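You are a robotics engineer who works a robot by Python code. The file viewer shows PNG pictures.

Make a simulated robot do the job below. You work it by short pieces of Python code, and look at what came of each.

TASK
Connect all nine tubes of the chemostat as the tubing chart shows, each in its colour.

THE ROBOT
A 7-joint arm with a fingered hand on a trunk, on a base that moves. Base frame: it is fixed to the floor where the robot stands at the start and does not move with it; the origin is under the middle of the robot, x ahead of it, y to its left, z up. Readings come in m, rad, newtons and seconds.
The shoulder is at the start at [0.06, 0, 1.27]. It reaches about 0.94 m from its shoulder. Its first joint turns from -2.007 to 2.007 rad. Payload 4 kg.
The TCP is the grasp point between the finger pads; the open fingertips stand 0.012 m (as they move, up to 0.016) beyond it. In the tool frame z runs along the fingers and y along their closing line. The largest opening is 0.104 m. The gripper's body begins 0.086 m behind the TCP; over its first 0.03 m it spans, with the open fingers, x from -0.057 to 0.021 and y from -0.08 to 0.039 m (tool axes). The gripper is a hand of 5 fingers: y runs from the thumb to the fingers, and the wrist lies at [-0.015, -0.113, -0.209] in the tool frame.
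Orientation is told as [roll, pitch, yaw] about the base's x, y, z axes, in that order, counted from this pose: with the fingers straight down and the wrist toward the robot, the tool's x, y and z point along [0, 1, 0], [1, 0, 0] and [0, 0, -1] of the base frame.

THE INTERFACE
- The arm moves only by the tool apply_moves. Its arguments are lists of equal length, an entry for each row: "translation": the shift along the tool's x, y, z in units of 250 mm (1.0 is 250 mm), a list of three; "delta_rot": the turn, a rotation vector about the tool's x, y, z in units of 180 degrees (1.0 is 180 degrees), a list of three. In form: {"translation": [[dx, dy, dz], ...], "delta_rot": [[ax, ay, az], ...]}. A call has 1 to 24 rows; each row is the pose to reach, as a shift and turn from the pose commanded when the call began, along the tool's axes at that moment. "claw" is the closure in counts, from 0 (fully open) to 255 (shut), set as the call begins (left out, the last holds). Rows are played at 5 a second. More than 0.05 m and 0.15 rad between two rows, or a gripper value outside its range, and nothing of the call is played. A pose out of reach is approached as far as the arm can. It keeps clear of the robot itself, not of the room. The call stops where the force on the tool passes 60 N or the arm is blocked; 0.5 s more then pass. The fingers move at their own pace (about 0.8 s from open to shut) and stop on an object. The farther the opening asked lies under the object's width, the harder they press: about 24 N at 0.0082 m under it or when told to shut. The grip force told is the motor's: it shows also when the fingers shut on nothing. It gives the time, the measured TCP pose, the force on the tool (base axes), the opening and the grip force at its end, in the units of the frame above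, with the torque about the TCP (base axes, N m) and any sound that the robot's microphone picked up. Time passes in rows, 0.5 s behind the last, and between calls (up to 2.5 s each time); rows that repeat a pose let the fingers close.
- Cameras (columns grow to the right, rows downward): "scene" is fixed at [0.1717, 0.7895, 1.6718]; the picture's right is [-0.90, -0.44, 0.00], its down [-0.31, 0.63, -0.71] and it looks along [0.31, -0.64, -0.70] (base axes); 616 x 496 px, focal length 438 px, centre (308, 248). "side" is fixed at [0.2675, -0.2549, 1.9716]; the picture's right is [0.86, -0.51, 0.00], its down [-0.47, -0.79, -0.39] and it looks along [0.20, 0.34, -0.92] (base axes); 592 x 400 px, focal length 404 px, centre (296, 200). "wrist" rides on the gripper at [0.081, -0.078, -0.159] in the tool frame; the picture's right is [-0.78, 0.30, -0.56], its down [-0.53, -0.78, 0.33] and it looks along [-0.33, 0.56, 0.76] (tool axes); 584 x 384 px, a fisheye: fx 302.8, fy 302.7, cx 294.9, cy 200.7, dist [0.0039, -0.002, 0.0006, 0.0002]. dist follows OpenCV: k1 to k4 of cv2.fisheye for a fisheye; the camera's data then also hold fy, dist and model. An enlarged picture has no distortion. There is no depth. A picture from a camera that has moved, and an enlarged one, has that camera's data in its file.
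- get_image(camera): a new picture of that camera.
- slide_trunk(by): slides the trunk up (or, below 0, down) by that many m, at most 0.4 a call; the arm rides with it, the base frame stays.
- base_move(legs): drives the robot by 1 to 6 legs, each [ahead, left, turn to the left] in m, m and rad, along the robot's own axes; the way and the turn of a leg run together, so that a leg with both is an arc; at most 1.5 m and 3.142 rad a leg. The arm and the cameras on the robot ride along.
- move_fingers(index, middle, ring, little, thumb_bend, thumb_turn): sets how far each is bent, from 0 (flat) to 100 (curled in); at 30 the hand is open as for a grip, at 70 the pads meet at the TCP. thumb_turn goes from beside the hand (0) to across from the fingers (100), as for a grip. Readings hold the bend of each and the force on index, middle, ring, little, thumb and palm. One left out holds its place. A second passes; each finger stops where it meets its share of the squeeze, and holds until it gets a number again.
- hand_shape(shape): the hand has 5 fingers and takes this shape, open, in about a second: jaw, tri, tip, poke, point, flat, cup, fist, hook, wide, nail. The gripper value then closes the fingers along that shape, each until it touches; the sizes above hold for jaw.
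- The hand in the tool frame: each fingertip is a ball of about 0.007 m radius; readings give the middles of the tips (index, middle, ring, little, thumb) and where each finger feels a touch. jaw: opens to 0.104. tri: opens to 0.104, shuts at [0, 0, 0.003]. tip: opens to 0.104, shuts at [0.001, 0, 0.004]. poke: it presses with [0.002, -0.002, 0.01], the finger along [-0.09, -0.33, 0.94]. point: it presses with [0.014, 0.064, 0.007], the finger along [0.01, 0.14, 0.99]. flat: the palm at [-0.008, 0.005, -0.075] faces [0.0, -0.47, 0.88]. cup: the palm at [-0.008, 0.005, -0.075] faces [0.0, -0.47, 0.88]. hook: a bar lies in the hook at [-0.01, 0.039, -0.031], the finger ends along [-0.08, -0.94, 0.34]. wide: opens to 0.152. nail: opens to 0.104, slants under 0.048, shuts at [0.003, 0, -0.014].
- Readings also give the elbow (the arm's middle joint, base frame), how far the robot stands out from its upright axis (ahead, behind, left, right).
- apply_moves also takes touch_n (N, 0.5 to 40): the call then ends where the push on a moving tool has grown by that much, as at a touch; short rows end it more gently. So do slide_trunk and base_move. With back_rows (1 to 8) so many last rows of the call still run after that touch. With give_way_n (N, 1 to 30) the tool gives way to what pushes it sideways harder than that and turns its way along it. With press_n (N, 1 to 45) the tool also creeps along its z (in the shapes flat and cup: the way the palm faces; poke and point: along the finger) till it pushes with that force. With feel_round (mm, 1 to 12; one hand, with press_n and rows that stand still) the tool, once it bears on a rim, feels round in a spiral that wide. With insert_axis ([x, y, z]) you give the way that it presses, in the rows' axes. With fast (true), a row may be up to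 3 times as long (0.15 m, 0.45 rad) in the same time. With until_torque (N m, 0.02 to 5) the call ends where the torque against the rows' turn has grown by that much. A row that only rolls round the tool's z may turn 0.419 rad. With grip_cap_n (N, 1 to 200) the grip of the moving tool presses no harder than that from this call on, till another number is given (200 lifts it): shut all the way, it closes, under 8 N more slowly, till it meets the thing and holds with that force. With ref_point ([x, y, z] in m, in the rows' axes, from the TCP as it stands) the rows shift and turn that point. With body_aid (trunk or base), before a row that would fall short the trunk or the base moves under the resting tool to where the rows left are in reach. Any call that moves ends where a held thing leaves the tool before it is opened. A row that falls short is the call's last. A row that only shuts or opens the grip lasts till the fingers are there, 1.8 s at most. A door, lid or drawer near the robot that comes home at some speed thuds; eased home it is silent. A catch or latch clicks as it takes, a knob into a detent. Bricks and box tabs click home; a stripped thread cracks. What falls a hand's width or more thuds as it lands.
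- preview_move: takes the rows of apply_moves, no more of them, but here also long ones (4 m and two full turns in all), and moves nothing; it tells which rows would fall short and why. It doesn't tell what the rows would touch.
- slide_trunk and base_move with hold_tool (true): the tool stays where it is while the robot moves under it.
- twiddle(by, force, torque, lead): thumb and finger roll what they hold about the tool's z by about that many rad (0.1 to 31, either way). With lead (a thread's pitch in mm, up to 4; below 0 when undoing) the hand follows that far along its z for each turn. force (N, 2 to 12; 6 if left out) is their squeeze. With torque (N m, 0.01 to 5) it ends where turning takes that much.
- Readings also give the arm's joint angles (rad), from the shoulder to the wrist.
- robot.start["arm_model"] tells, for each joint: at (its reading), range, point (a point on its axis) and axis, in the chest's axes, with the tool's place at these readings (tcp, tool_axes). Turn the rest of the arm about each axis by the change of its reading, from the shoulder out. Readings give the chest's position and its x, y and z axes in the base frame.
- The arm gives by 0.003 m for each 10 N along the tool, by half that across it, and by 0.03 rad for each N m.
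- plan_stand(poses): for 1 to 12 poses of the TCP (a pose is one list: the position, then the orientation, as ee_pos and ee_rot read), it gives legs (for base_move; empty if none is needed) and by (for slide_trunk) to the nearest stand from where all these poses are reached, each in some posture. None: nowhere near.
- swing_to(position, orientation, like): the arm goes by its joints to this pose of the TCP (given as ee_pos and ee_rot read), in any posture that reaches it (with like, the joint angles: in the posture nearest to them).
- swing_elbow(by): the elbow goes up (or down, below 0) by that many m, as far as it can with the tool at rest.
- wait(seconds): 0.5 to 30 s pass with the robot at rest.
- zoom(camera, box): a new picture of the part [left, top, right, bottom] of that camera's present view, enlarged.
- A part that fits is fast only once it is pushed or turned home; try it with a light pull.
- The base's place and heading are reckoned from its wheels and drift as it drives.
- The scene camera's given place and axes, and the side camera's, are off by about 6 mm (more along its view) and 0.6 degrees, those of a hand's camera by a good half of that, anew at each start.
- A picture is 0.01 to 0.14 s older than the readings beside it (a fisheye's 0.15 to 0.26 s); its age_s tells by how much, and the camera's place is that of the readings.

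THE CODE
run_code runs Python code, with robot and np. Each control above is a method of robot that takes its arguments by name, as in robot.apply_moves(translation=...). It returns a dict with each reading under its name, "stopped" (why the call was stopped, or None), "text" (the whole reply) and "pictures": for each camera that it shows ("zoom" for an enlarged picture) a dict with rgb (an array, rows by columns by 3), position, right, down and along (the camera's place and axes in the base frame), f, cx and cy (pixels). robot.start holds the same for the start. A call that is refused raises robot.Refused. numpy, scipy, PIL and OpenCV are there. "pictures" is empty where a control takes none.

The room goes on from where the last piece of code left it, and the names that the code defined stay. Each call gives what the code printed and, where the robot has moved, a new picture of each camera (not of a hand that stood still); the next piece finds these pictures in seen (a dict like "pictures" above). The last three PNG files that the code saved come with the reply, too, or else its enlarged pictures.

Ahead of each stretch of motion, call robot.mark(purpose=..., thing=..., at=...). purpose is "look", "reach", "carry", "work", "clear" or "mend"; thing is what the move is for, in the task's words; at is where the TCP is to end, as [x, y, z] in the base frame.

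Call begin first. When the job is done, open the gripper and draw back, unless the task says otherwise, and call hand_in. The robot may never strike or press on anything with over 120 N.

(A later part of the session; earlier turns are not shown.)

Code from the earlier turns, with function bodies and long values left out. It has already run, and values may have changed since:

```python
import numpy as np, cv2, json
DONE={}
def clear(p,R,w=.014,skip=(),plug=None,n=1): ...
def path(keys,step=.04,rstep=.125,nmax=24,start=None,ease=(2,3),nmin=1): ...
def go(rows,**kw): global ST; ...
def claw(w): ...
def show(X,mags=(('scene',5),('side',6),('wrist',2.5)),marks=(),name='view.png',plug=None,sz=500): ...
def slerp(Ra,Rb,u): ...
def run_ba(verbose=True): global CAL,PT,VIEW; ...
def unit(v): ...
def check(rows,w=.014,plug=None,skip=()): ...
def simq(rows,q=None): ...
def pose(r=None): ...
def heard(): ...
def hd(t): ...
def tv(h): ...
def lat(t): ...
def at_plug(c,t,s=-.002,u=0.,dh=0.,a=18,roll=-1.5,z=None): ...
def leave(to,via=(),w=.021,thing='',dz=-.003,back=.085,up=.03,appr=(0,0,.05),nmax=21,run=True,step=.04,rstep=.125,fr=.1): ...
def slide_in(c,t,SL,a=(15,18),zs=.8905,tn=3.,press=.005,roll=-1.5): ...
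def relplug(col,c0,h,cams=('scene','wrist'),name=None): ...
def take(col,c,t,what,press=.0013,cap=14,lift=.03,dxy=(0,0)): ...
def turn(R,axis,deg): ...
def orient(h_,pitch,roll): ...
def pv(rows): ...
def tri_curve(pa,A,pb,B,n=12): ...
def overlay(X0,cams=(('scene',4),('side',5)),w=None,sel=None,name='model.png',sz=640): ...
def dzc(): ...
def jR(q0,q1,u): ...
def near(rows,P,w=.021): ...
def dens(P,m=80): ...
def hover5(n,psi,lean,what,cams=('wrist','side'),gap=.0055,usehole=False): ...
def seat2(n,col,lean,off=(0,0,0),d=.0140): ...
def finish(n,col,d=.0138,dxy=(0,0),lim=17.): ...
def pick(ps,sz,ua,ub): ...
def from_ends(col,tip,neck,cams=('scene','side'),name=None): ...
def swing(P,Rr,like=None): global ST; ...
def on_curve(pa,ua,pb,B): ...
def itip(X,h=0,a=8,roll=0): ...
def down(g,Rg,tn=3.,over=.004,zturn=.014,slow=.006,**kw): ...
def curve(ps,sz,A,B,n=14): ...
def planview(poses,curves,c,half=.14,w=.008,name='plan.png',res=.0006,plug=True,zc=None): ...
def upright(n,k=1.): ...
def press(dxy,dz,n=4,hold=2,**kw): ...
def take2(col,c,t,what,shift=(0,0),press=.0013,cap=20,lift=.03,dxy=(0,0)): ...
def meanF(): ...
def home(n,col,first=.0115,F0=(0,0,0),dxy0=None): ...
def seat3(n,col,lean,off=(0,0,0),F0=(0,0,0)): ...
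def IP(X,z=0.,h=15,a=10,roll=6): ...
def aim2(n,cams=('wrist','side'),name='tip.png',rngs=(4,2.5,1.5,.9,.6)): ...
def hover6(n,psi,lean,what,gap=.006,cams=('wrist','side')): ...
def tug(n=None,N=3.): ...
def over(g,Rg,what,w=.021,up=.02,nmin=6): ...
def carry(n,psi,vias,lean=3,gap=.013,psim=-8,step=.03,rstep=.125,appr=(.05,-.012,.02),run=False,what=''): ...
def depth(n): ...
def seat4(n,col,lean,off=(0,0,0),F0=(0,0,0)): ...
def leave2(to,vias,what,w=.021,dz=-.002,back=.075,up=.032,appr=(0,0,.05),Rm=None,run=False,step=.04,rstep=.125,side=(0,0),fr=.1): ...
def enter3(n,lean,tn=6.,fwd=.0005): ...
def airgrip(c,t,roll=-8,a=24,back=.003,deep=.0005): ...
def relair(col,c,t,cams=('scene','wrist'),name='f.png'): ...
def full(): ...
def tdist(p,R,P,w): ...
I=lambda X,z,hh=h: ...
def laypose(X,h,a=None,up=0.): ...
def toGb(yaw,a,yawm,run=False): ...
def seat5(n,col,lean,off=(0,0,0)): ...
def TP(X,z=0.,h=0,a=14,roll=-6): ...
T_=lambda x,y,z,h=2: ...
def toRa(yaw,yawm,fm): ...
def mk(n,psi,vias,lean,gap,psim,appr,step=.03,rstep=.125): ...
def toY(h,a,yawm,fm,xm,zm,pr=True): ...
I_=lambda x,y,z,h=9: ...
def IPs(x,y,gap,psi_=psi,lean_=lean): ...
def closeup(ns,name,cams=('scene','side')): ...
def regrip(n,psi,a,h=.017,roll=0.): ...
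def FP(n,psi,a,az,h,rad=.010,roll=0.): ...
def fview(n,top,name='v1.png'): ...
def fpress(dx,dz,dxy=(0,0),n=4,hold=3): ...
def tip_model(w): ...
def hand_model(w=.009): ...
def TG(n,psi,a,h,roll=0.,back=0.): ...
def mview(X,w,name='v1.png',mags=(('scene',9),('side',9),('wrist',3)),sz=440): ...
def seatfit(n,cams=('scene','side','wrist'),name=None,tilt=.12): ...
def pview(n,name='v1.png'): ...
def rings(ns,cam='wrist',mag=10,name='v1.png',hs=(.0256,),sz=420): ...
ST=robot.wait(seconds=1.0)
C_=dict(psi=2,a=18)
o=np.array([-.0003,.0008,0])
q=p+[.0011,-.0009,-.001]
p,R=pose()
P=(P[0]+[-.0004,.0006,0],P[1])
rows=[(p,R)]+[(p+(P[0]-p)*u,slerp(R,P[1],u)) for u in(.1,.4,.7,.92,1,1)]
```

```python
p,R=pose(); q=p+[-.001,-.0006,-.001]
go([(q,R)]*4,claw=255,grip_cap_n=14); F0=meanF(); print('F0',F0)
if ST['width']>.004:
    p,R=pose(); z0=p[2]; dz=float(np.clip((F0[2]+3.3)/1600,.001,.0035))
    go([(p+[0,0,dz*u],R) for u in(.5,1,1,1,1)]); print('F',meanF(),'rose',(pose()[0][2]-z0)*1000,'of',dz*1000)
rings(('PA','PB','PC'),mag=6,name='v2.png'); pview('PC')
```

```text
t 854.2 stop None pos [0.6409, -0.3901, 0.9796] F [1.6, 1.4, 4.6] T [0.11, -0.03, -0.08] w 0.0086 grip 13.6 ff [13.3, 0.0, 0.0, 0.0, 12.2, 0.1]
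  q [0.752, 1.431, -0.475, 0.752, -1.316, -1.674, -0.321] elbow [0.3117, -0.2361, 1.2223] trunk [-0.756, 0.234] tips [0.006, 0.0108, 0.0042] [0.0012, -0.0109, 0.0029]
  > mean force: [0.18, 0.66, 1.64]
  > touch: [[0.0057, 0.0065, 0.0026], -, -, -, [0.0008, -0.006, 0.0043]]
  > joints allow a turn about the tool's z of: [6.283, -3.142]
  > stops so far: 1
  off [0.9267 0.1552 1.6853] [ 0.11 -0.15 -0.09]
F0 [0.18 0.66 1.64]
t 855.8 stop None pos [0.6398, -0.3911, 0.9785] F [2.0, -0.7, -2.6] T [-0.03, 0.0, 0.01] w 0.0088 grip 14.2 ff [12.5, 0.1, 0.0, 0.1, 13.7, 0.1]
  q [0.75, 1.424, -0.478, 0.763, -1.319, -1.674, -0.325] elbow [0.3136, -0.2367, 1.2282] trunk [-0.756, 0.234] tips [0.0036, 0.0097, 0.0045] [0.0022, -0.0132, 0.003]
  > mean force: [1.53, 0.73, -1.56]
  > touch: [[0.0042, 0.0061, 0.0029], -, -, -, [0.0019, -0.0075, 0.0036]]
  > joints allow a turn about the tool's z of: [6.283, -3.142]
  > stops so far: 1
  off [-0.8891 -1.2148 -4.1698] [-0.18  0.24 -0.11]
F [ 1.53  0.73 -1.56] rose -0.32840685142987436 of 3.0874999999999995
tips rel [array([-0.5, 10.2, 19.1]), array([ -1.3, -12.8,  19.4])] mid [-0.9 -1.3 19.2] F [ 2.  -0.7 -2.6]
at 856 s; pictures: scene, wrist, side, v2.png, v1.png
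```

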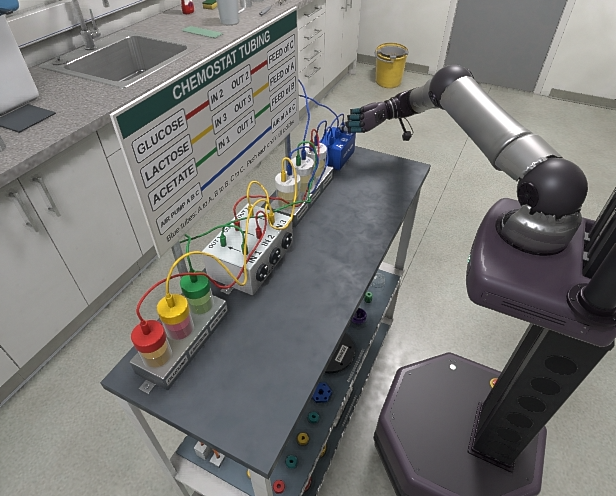

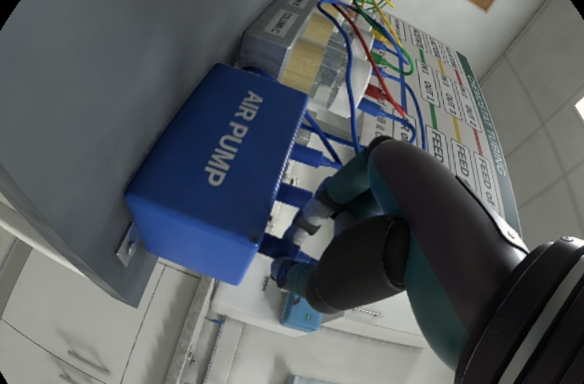

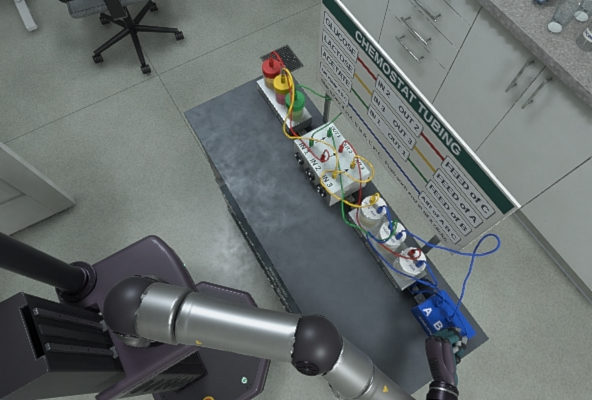

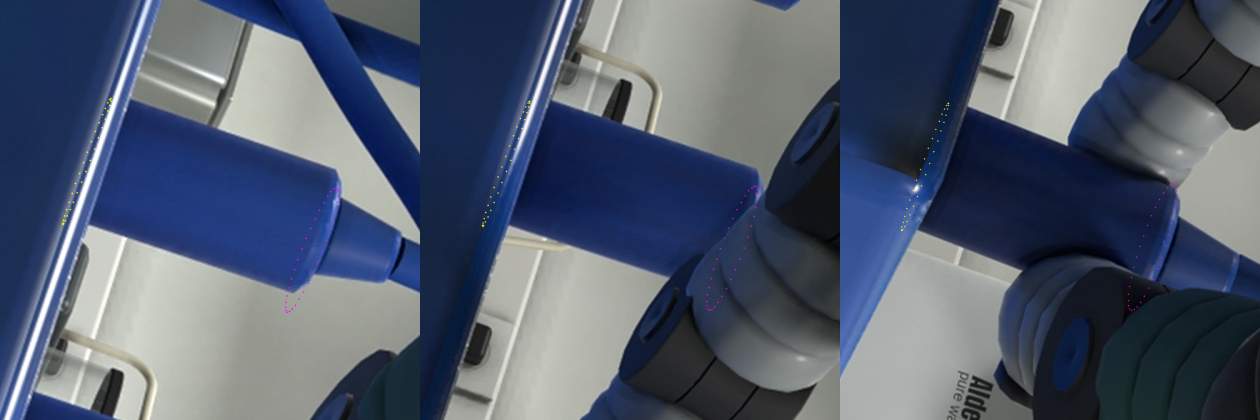

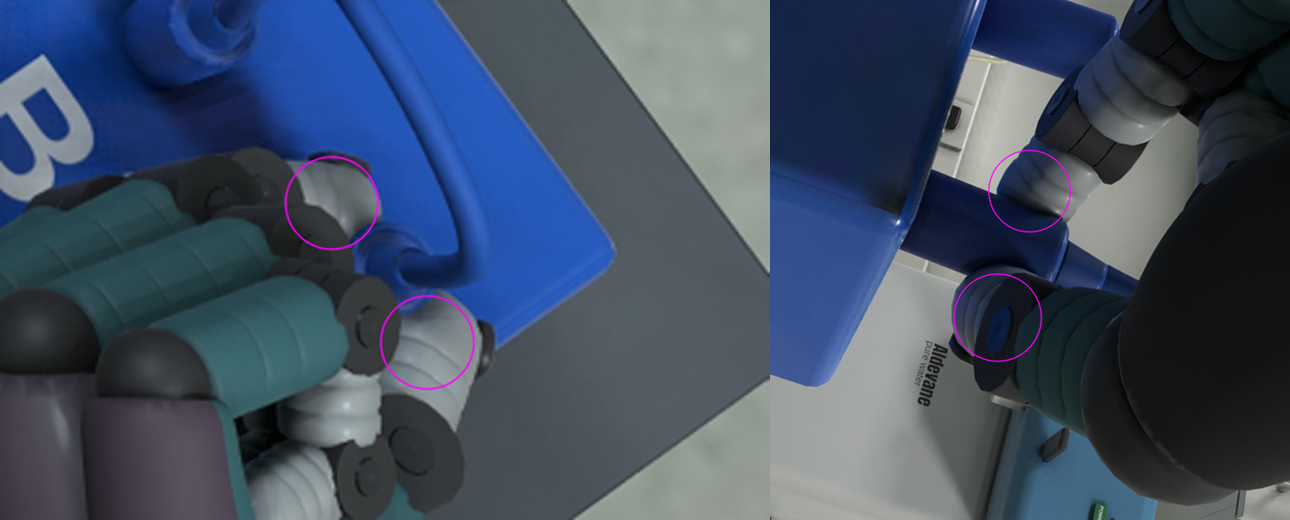

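```python
p,R=pose(); zh=unit(np.r_[R[:2,2],0]); p1=p+[0,0,-.001]
keys=[(p1-zh*.03+[0,-.001,.007],R),(p1-zh*.07+[0,0,.022],R),(p1-zh*.10+[0,.006,.04],R)]
rows1=[(p1,R)]*2+path(keys,start=(p1,R),step=.025,ease=(4,0),nmax=21)
st=rows1[-1]; rows2=path([(np.array([.46,-.35,1.08]),R)],start=st,step=.025,ease=(0,3)); rows2+=[rows2[-1]]*2
print([int(clear(*r,.019,skip=('plugPC','neckPC'))[0]*1000) for r in rows1]); qs,e=simq(rows1+rows2); print(qs[::3].round(2),e,clear(*st,.104))
if check(rows1,w=.019) and np.abs(np.diff(qs,axis=0)).max()<.2:
    robot.mark(purpose='clear',thing='let go of the blue tube end in air pump C',at=rows2[-1][0].tolist())
    go(rows1,claw=claw(.019))
    if ST['stopped'] is None and check(rows2,w=.104): go(rows2,claw=0)
    for n in DONE: seatfit(n,cams=('scene','side'),tilt=.04)
    closeup(('PA','PB','PC'),'v3.png'); full()
```

```text
[4, 4, 7, 13, 19, 24, 38, 58, 78]
[[ 0.76  1.44 -0.46  0.74 -1.33 -1.67 -0.31]
 [ 0.77  1.41 -0.45  0.8  -1.36 -1.68 -0.35]
 [ 0.81  1.29 -0.43  0.99 -1.44 -1.74 -0.45]
 [ 0.85  1.13 -0.4   1.23 -1.57 -1.78 -0.55]
 [ 0.91  0.95 -0.35  1.44 -1.69 -1.78 -0.62]
 [ 0.96  0.9  -0.3   1.49 -1.75 -1.76 -0.63]] 7.791000576911205e-05 (0.0839, 'table', 'cam')
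rows 9 steps [0.022 0.   ] least 0 (0.0021, 'plugPC', 'itip') end (0.0789, 'air', 'ttip') forearm (0.121, 'table') qend [ 0.84  1.19 -0.41  1.14 -1.52 -1.77 -0.51] ik 0.0001
   ['every row is in reach']
t 858.7 stop None pos [0.5395, -0.3881, 1.0188] F [-0.9, -0.9, -0.7] T [-0.01, -0.02, -0.04] w 0.0165 grip 0.1 ff [0.0, 0.0, 0.0, 0.0, 0.1, 0.0]
  q [0.803, 1.199, -0.483, 1.15, -1.463, -1.812, -0.515] elbow [0.2871, -0.235, 1.3024] trunk [-0.756, 0.234] tips [-0.0003, 0.0164, 0.0038] [0.0003, -0.0185, 0.0032]
  > joints allow a turn about the tool's z of: [6.283, -3.142]
  > stops so far: 1
  off [-0.1904 -0.3268  0.5577] [ 0.06 -0.14 -0.02]
rows 8 steps [0.024 0.002] least 0 (0.0963, 'table', 'cam') end (0.1584, 'table', 'cam') forearm (0.17, 'table') qend [ 0.92  0.9  -0.35  1.49 -1.72 -1.79 -0.63] ik 0.0001
   ['every row is in reach']
t 860.5 stop None pos [0.4593, -0.349, 1.0806] F [0.3, -0.1, -0.2] T [0.03, -0.06, -0.03] w 0.1041 grip 0.2 ff [0.0, 0.0, 0.0, 0.0, 0.0, 0.0]
  q [0.92, 0.902, -0.353, 1.501, -1.717, -1.794, -0.637] elbow [0.2268, -0.2178, 1.3925] trunk [-0.756, 0.234] tips [-0.0004, 0.0574, 0.0014] [0.0005, -0.0593, 0.0025]
  > mean force: [-0.26, 0.33, -0.04]
  > joints allow a turn about the tool's z of: [6.283, -2.094]
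  > stops so far: 1
  off [-0.2835  0.8577  0.1127] [ 0.1  -0.02 -0.05]
PC centre [-0.8 -0.4 13.3] tilt of top [-2.1 -0.9] out by 0.5 54 69 [37, 32]
AC centre [ 0.  -0.1 12.7] tilt of top [ 0.2 -0.7] out by -0.1 60 76 [35, 41]
FC centre [ 0.1 -0.2 13.4] tilt of top [-0.8 -0.4] out by 0.6 55 63 [29, 34]
ACE centre [ 0.1 -0.2 12.6] tilt of top [ 0.5 -0.6] out by -0.2 50 65 [46, 19]
AB centre [-0.1 -0.2 13.1] tilt of top [-0.2 -0.8] out by 0.3 81 98 [56, 42]
PB centre [-1.   0.3 13.2] tilt of top [-3. -0.] out by 0.4 50 69 [39, 30]
OUT2 centre [ 0.5 -0.7 12.8] tilt of top [ 0.5 -2.3] out by 0.0 52 68 [36, 32]
FB centre [-0.5  0.4 12.9] tilt of top [-1.3  1. ] out by 0.1 55 71 [50, 21]
AA centre [-0.2 -0.9 13. ] tilt of top [-0.9 -2.7] out by 0.2 72 92 [51, 41]
FA centre [ 0.2 -0.2 12.7] tilt of top [ 0.  -0.4] out by -0.1 62 73 [47, 26]
OUT3 centre [ 0.  -0.2 13.1] tilt of top [-1.  -0.8] out by 0.3 52 68 [40, 28]
PA centre [-0.6  1.1 12.8] tilt of top [-2.5  3.7] out by 0.0 55 68 [37, 31]
OUT1 centre [-0.2 -1.  12.7] tilt of top [-1.1 -2.6] out by -0.1 72 80 [48, 32]
IN1 centre [ 0.5  0.4 12.9] tilt of top [1.4 0.9] out by 0.1 71 74 [43, 31]
IN2 centre [ 0.2  0.1 13.1] tilt of top [0.2 0.3] out by 0.3 63 71 [40, 31]
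GLU centre [ 0.5 -0.7 12.7] tilt of top [ 1.7 -1.8] out by -0.1 67 85 [52, 33]
IN3 centre [ 0.1  0.3 12.8] tilt of top [0.  0.8] out by -0.0 58 72 [41, 31]
LAC centre [ 0.5 -0.2 12.5] tilt of top [ 1.4 -0.6] out by -0.3 77 90 [56, 34]
at 860 s; pictures: scene, wrist, side, v3.png, a.png, b.png
```

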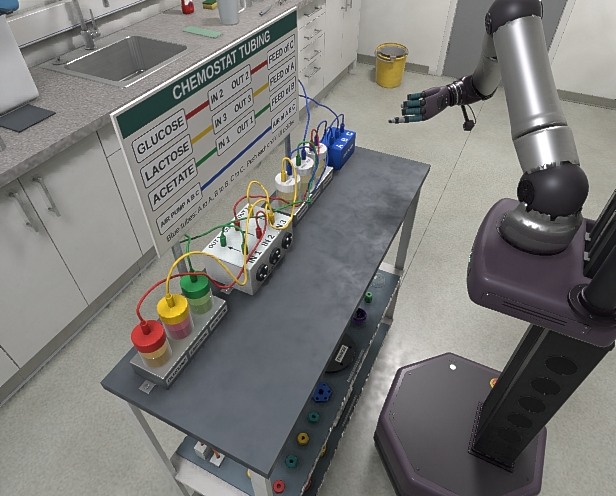

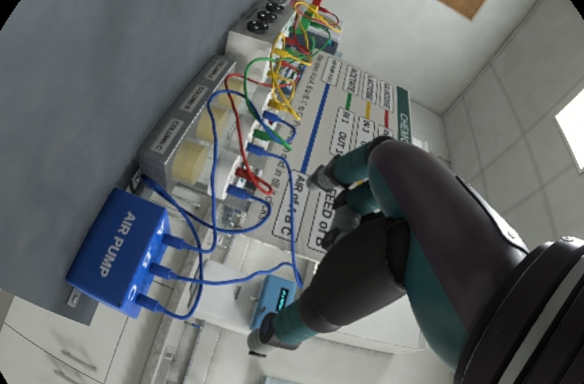

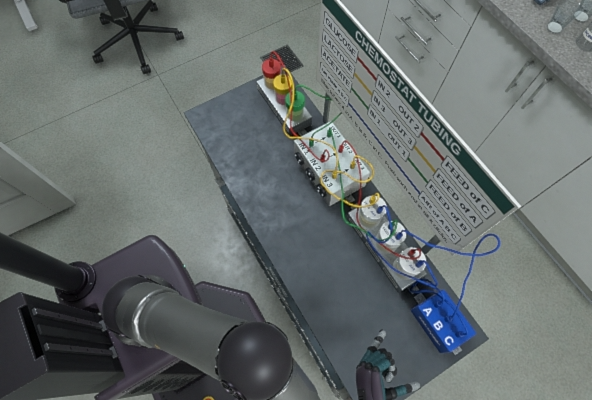

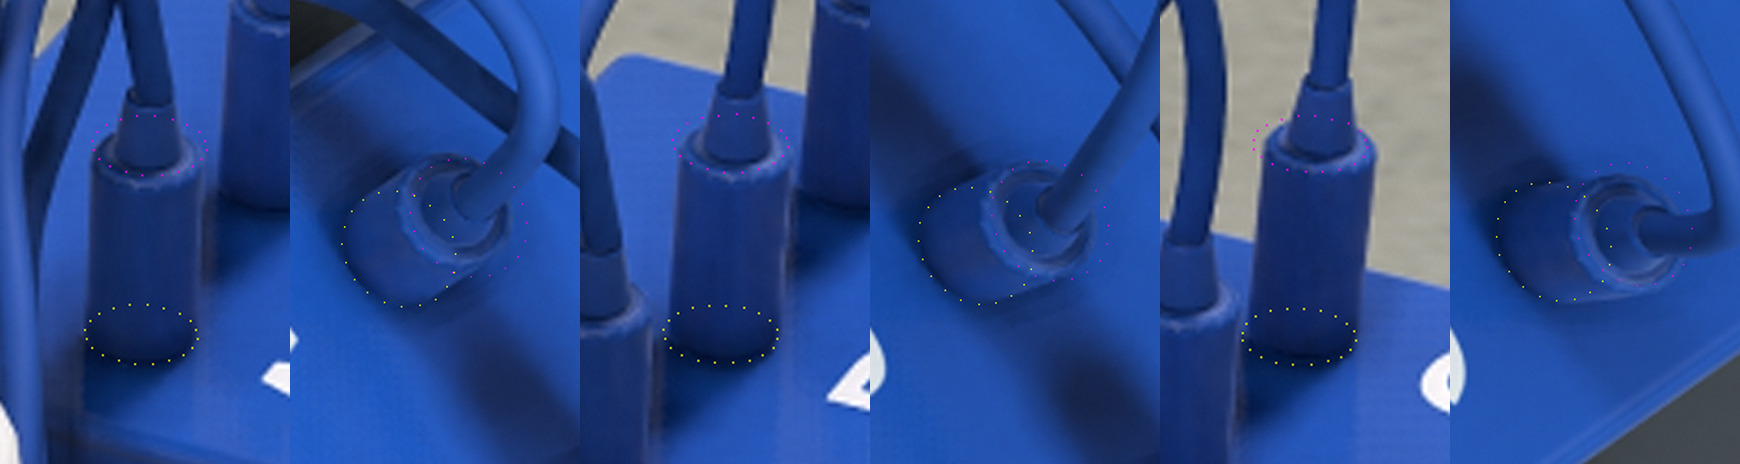

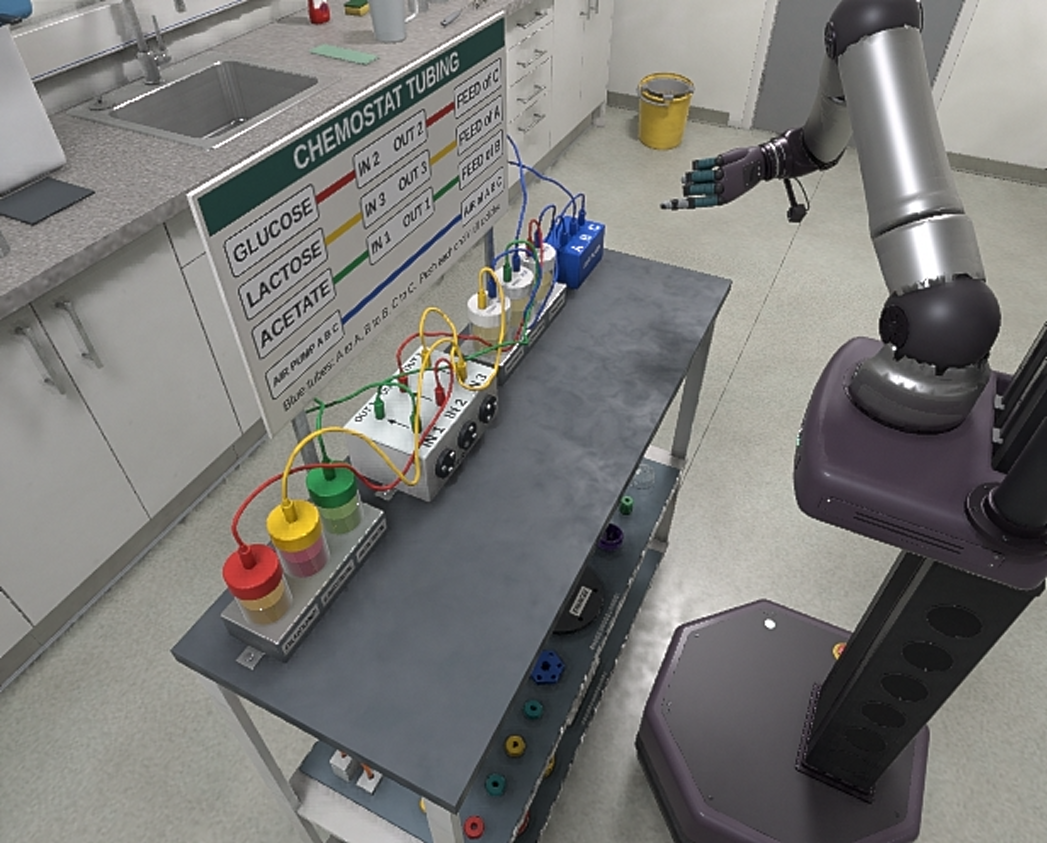

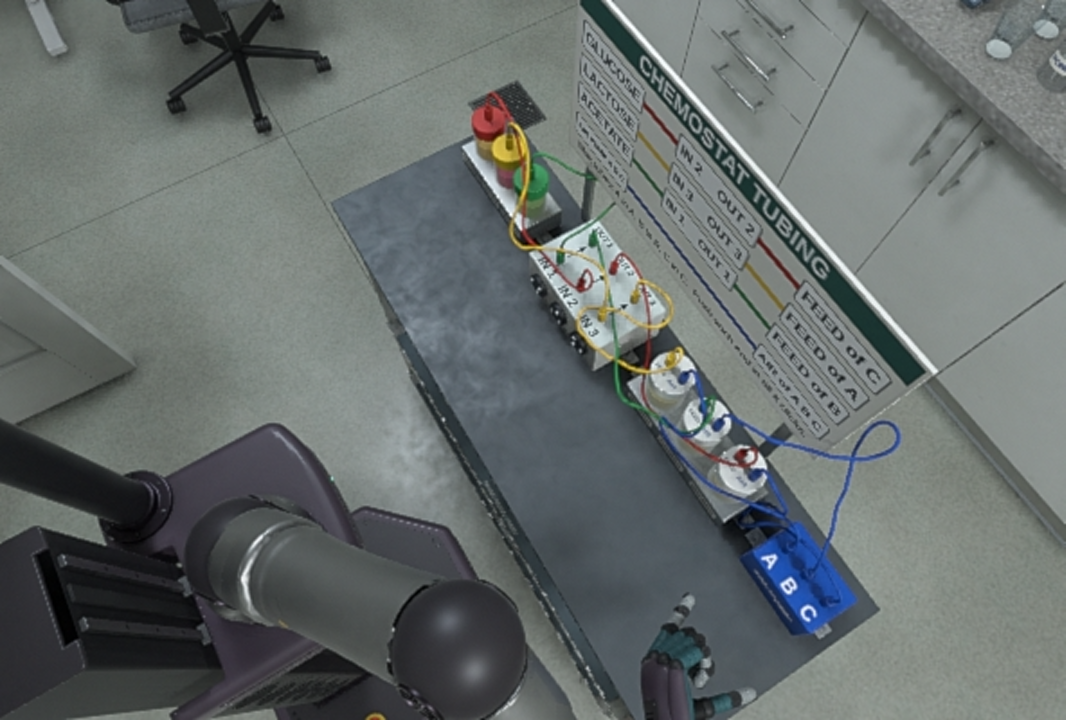

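```python
ps=show(np.array([0.63,-0.23,0.99]),mags=(('wrist',1.5),),sz=760,name='v1.png')
ps=show(np.array([0.65,-0.24,1.0]),mags=(('side',2.4),),sz=700,name='v2.png')
rings(('PA','PB','PC'),mag=6,name='v3.png')
```

```text
at 860 s; pictures: v1.png, v2.png, v3.png
```

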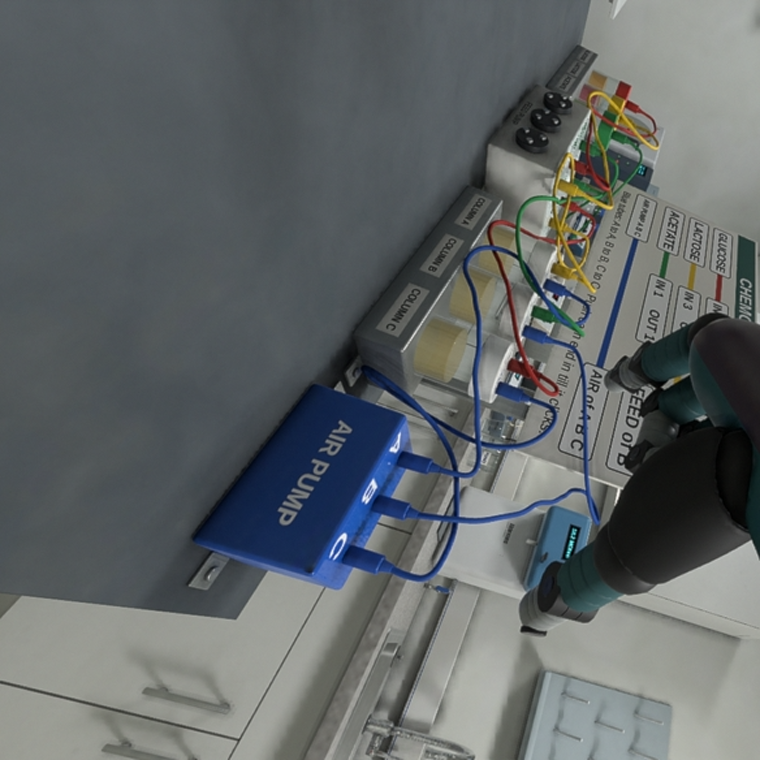

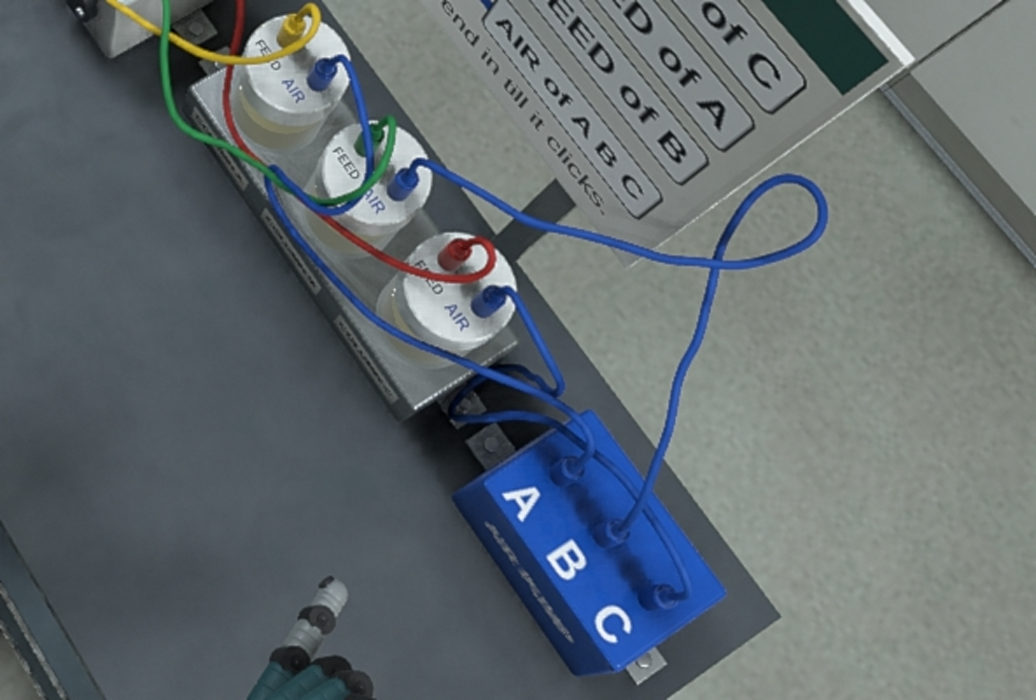

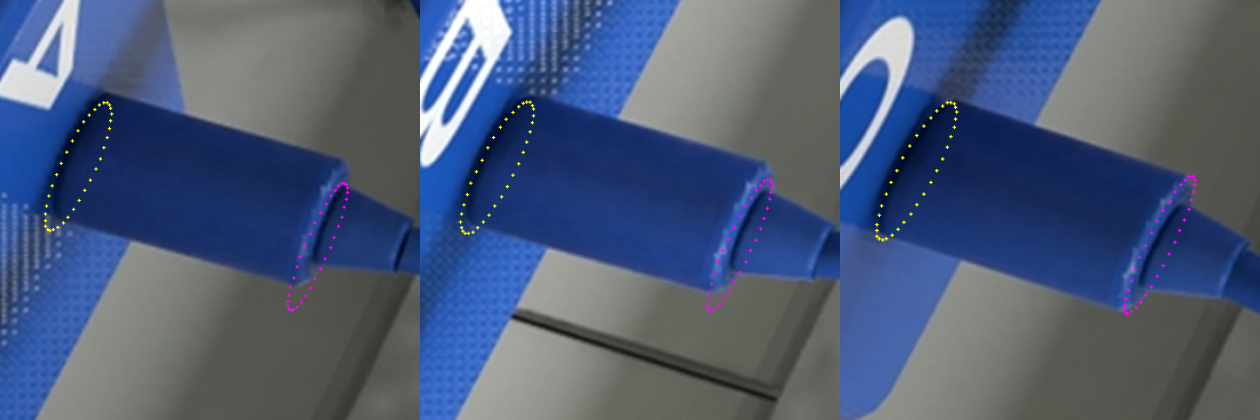

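Request:
hand_in()

```text
Handed in.
```

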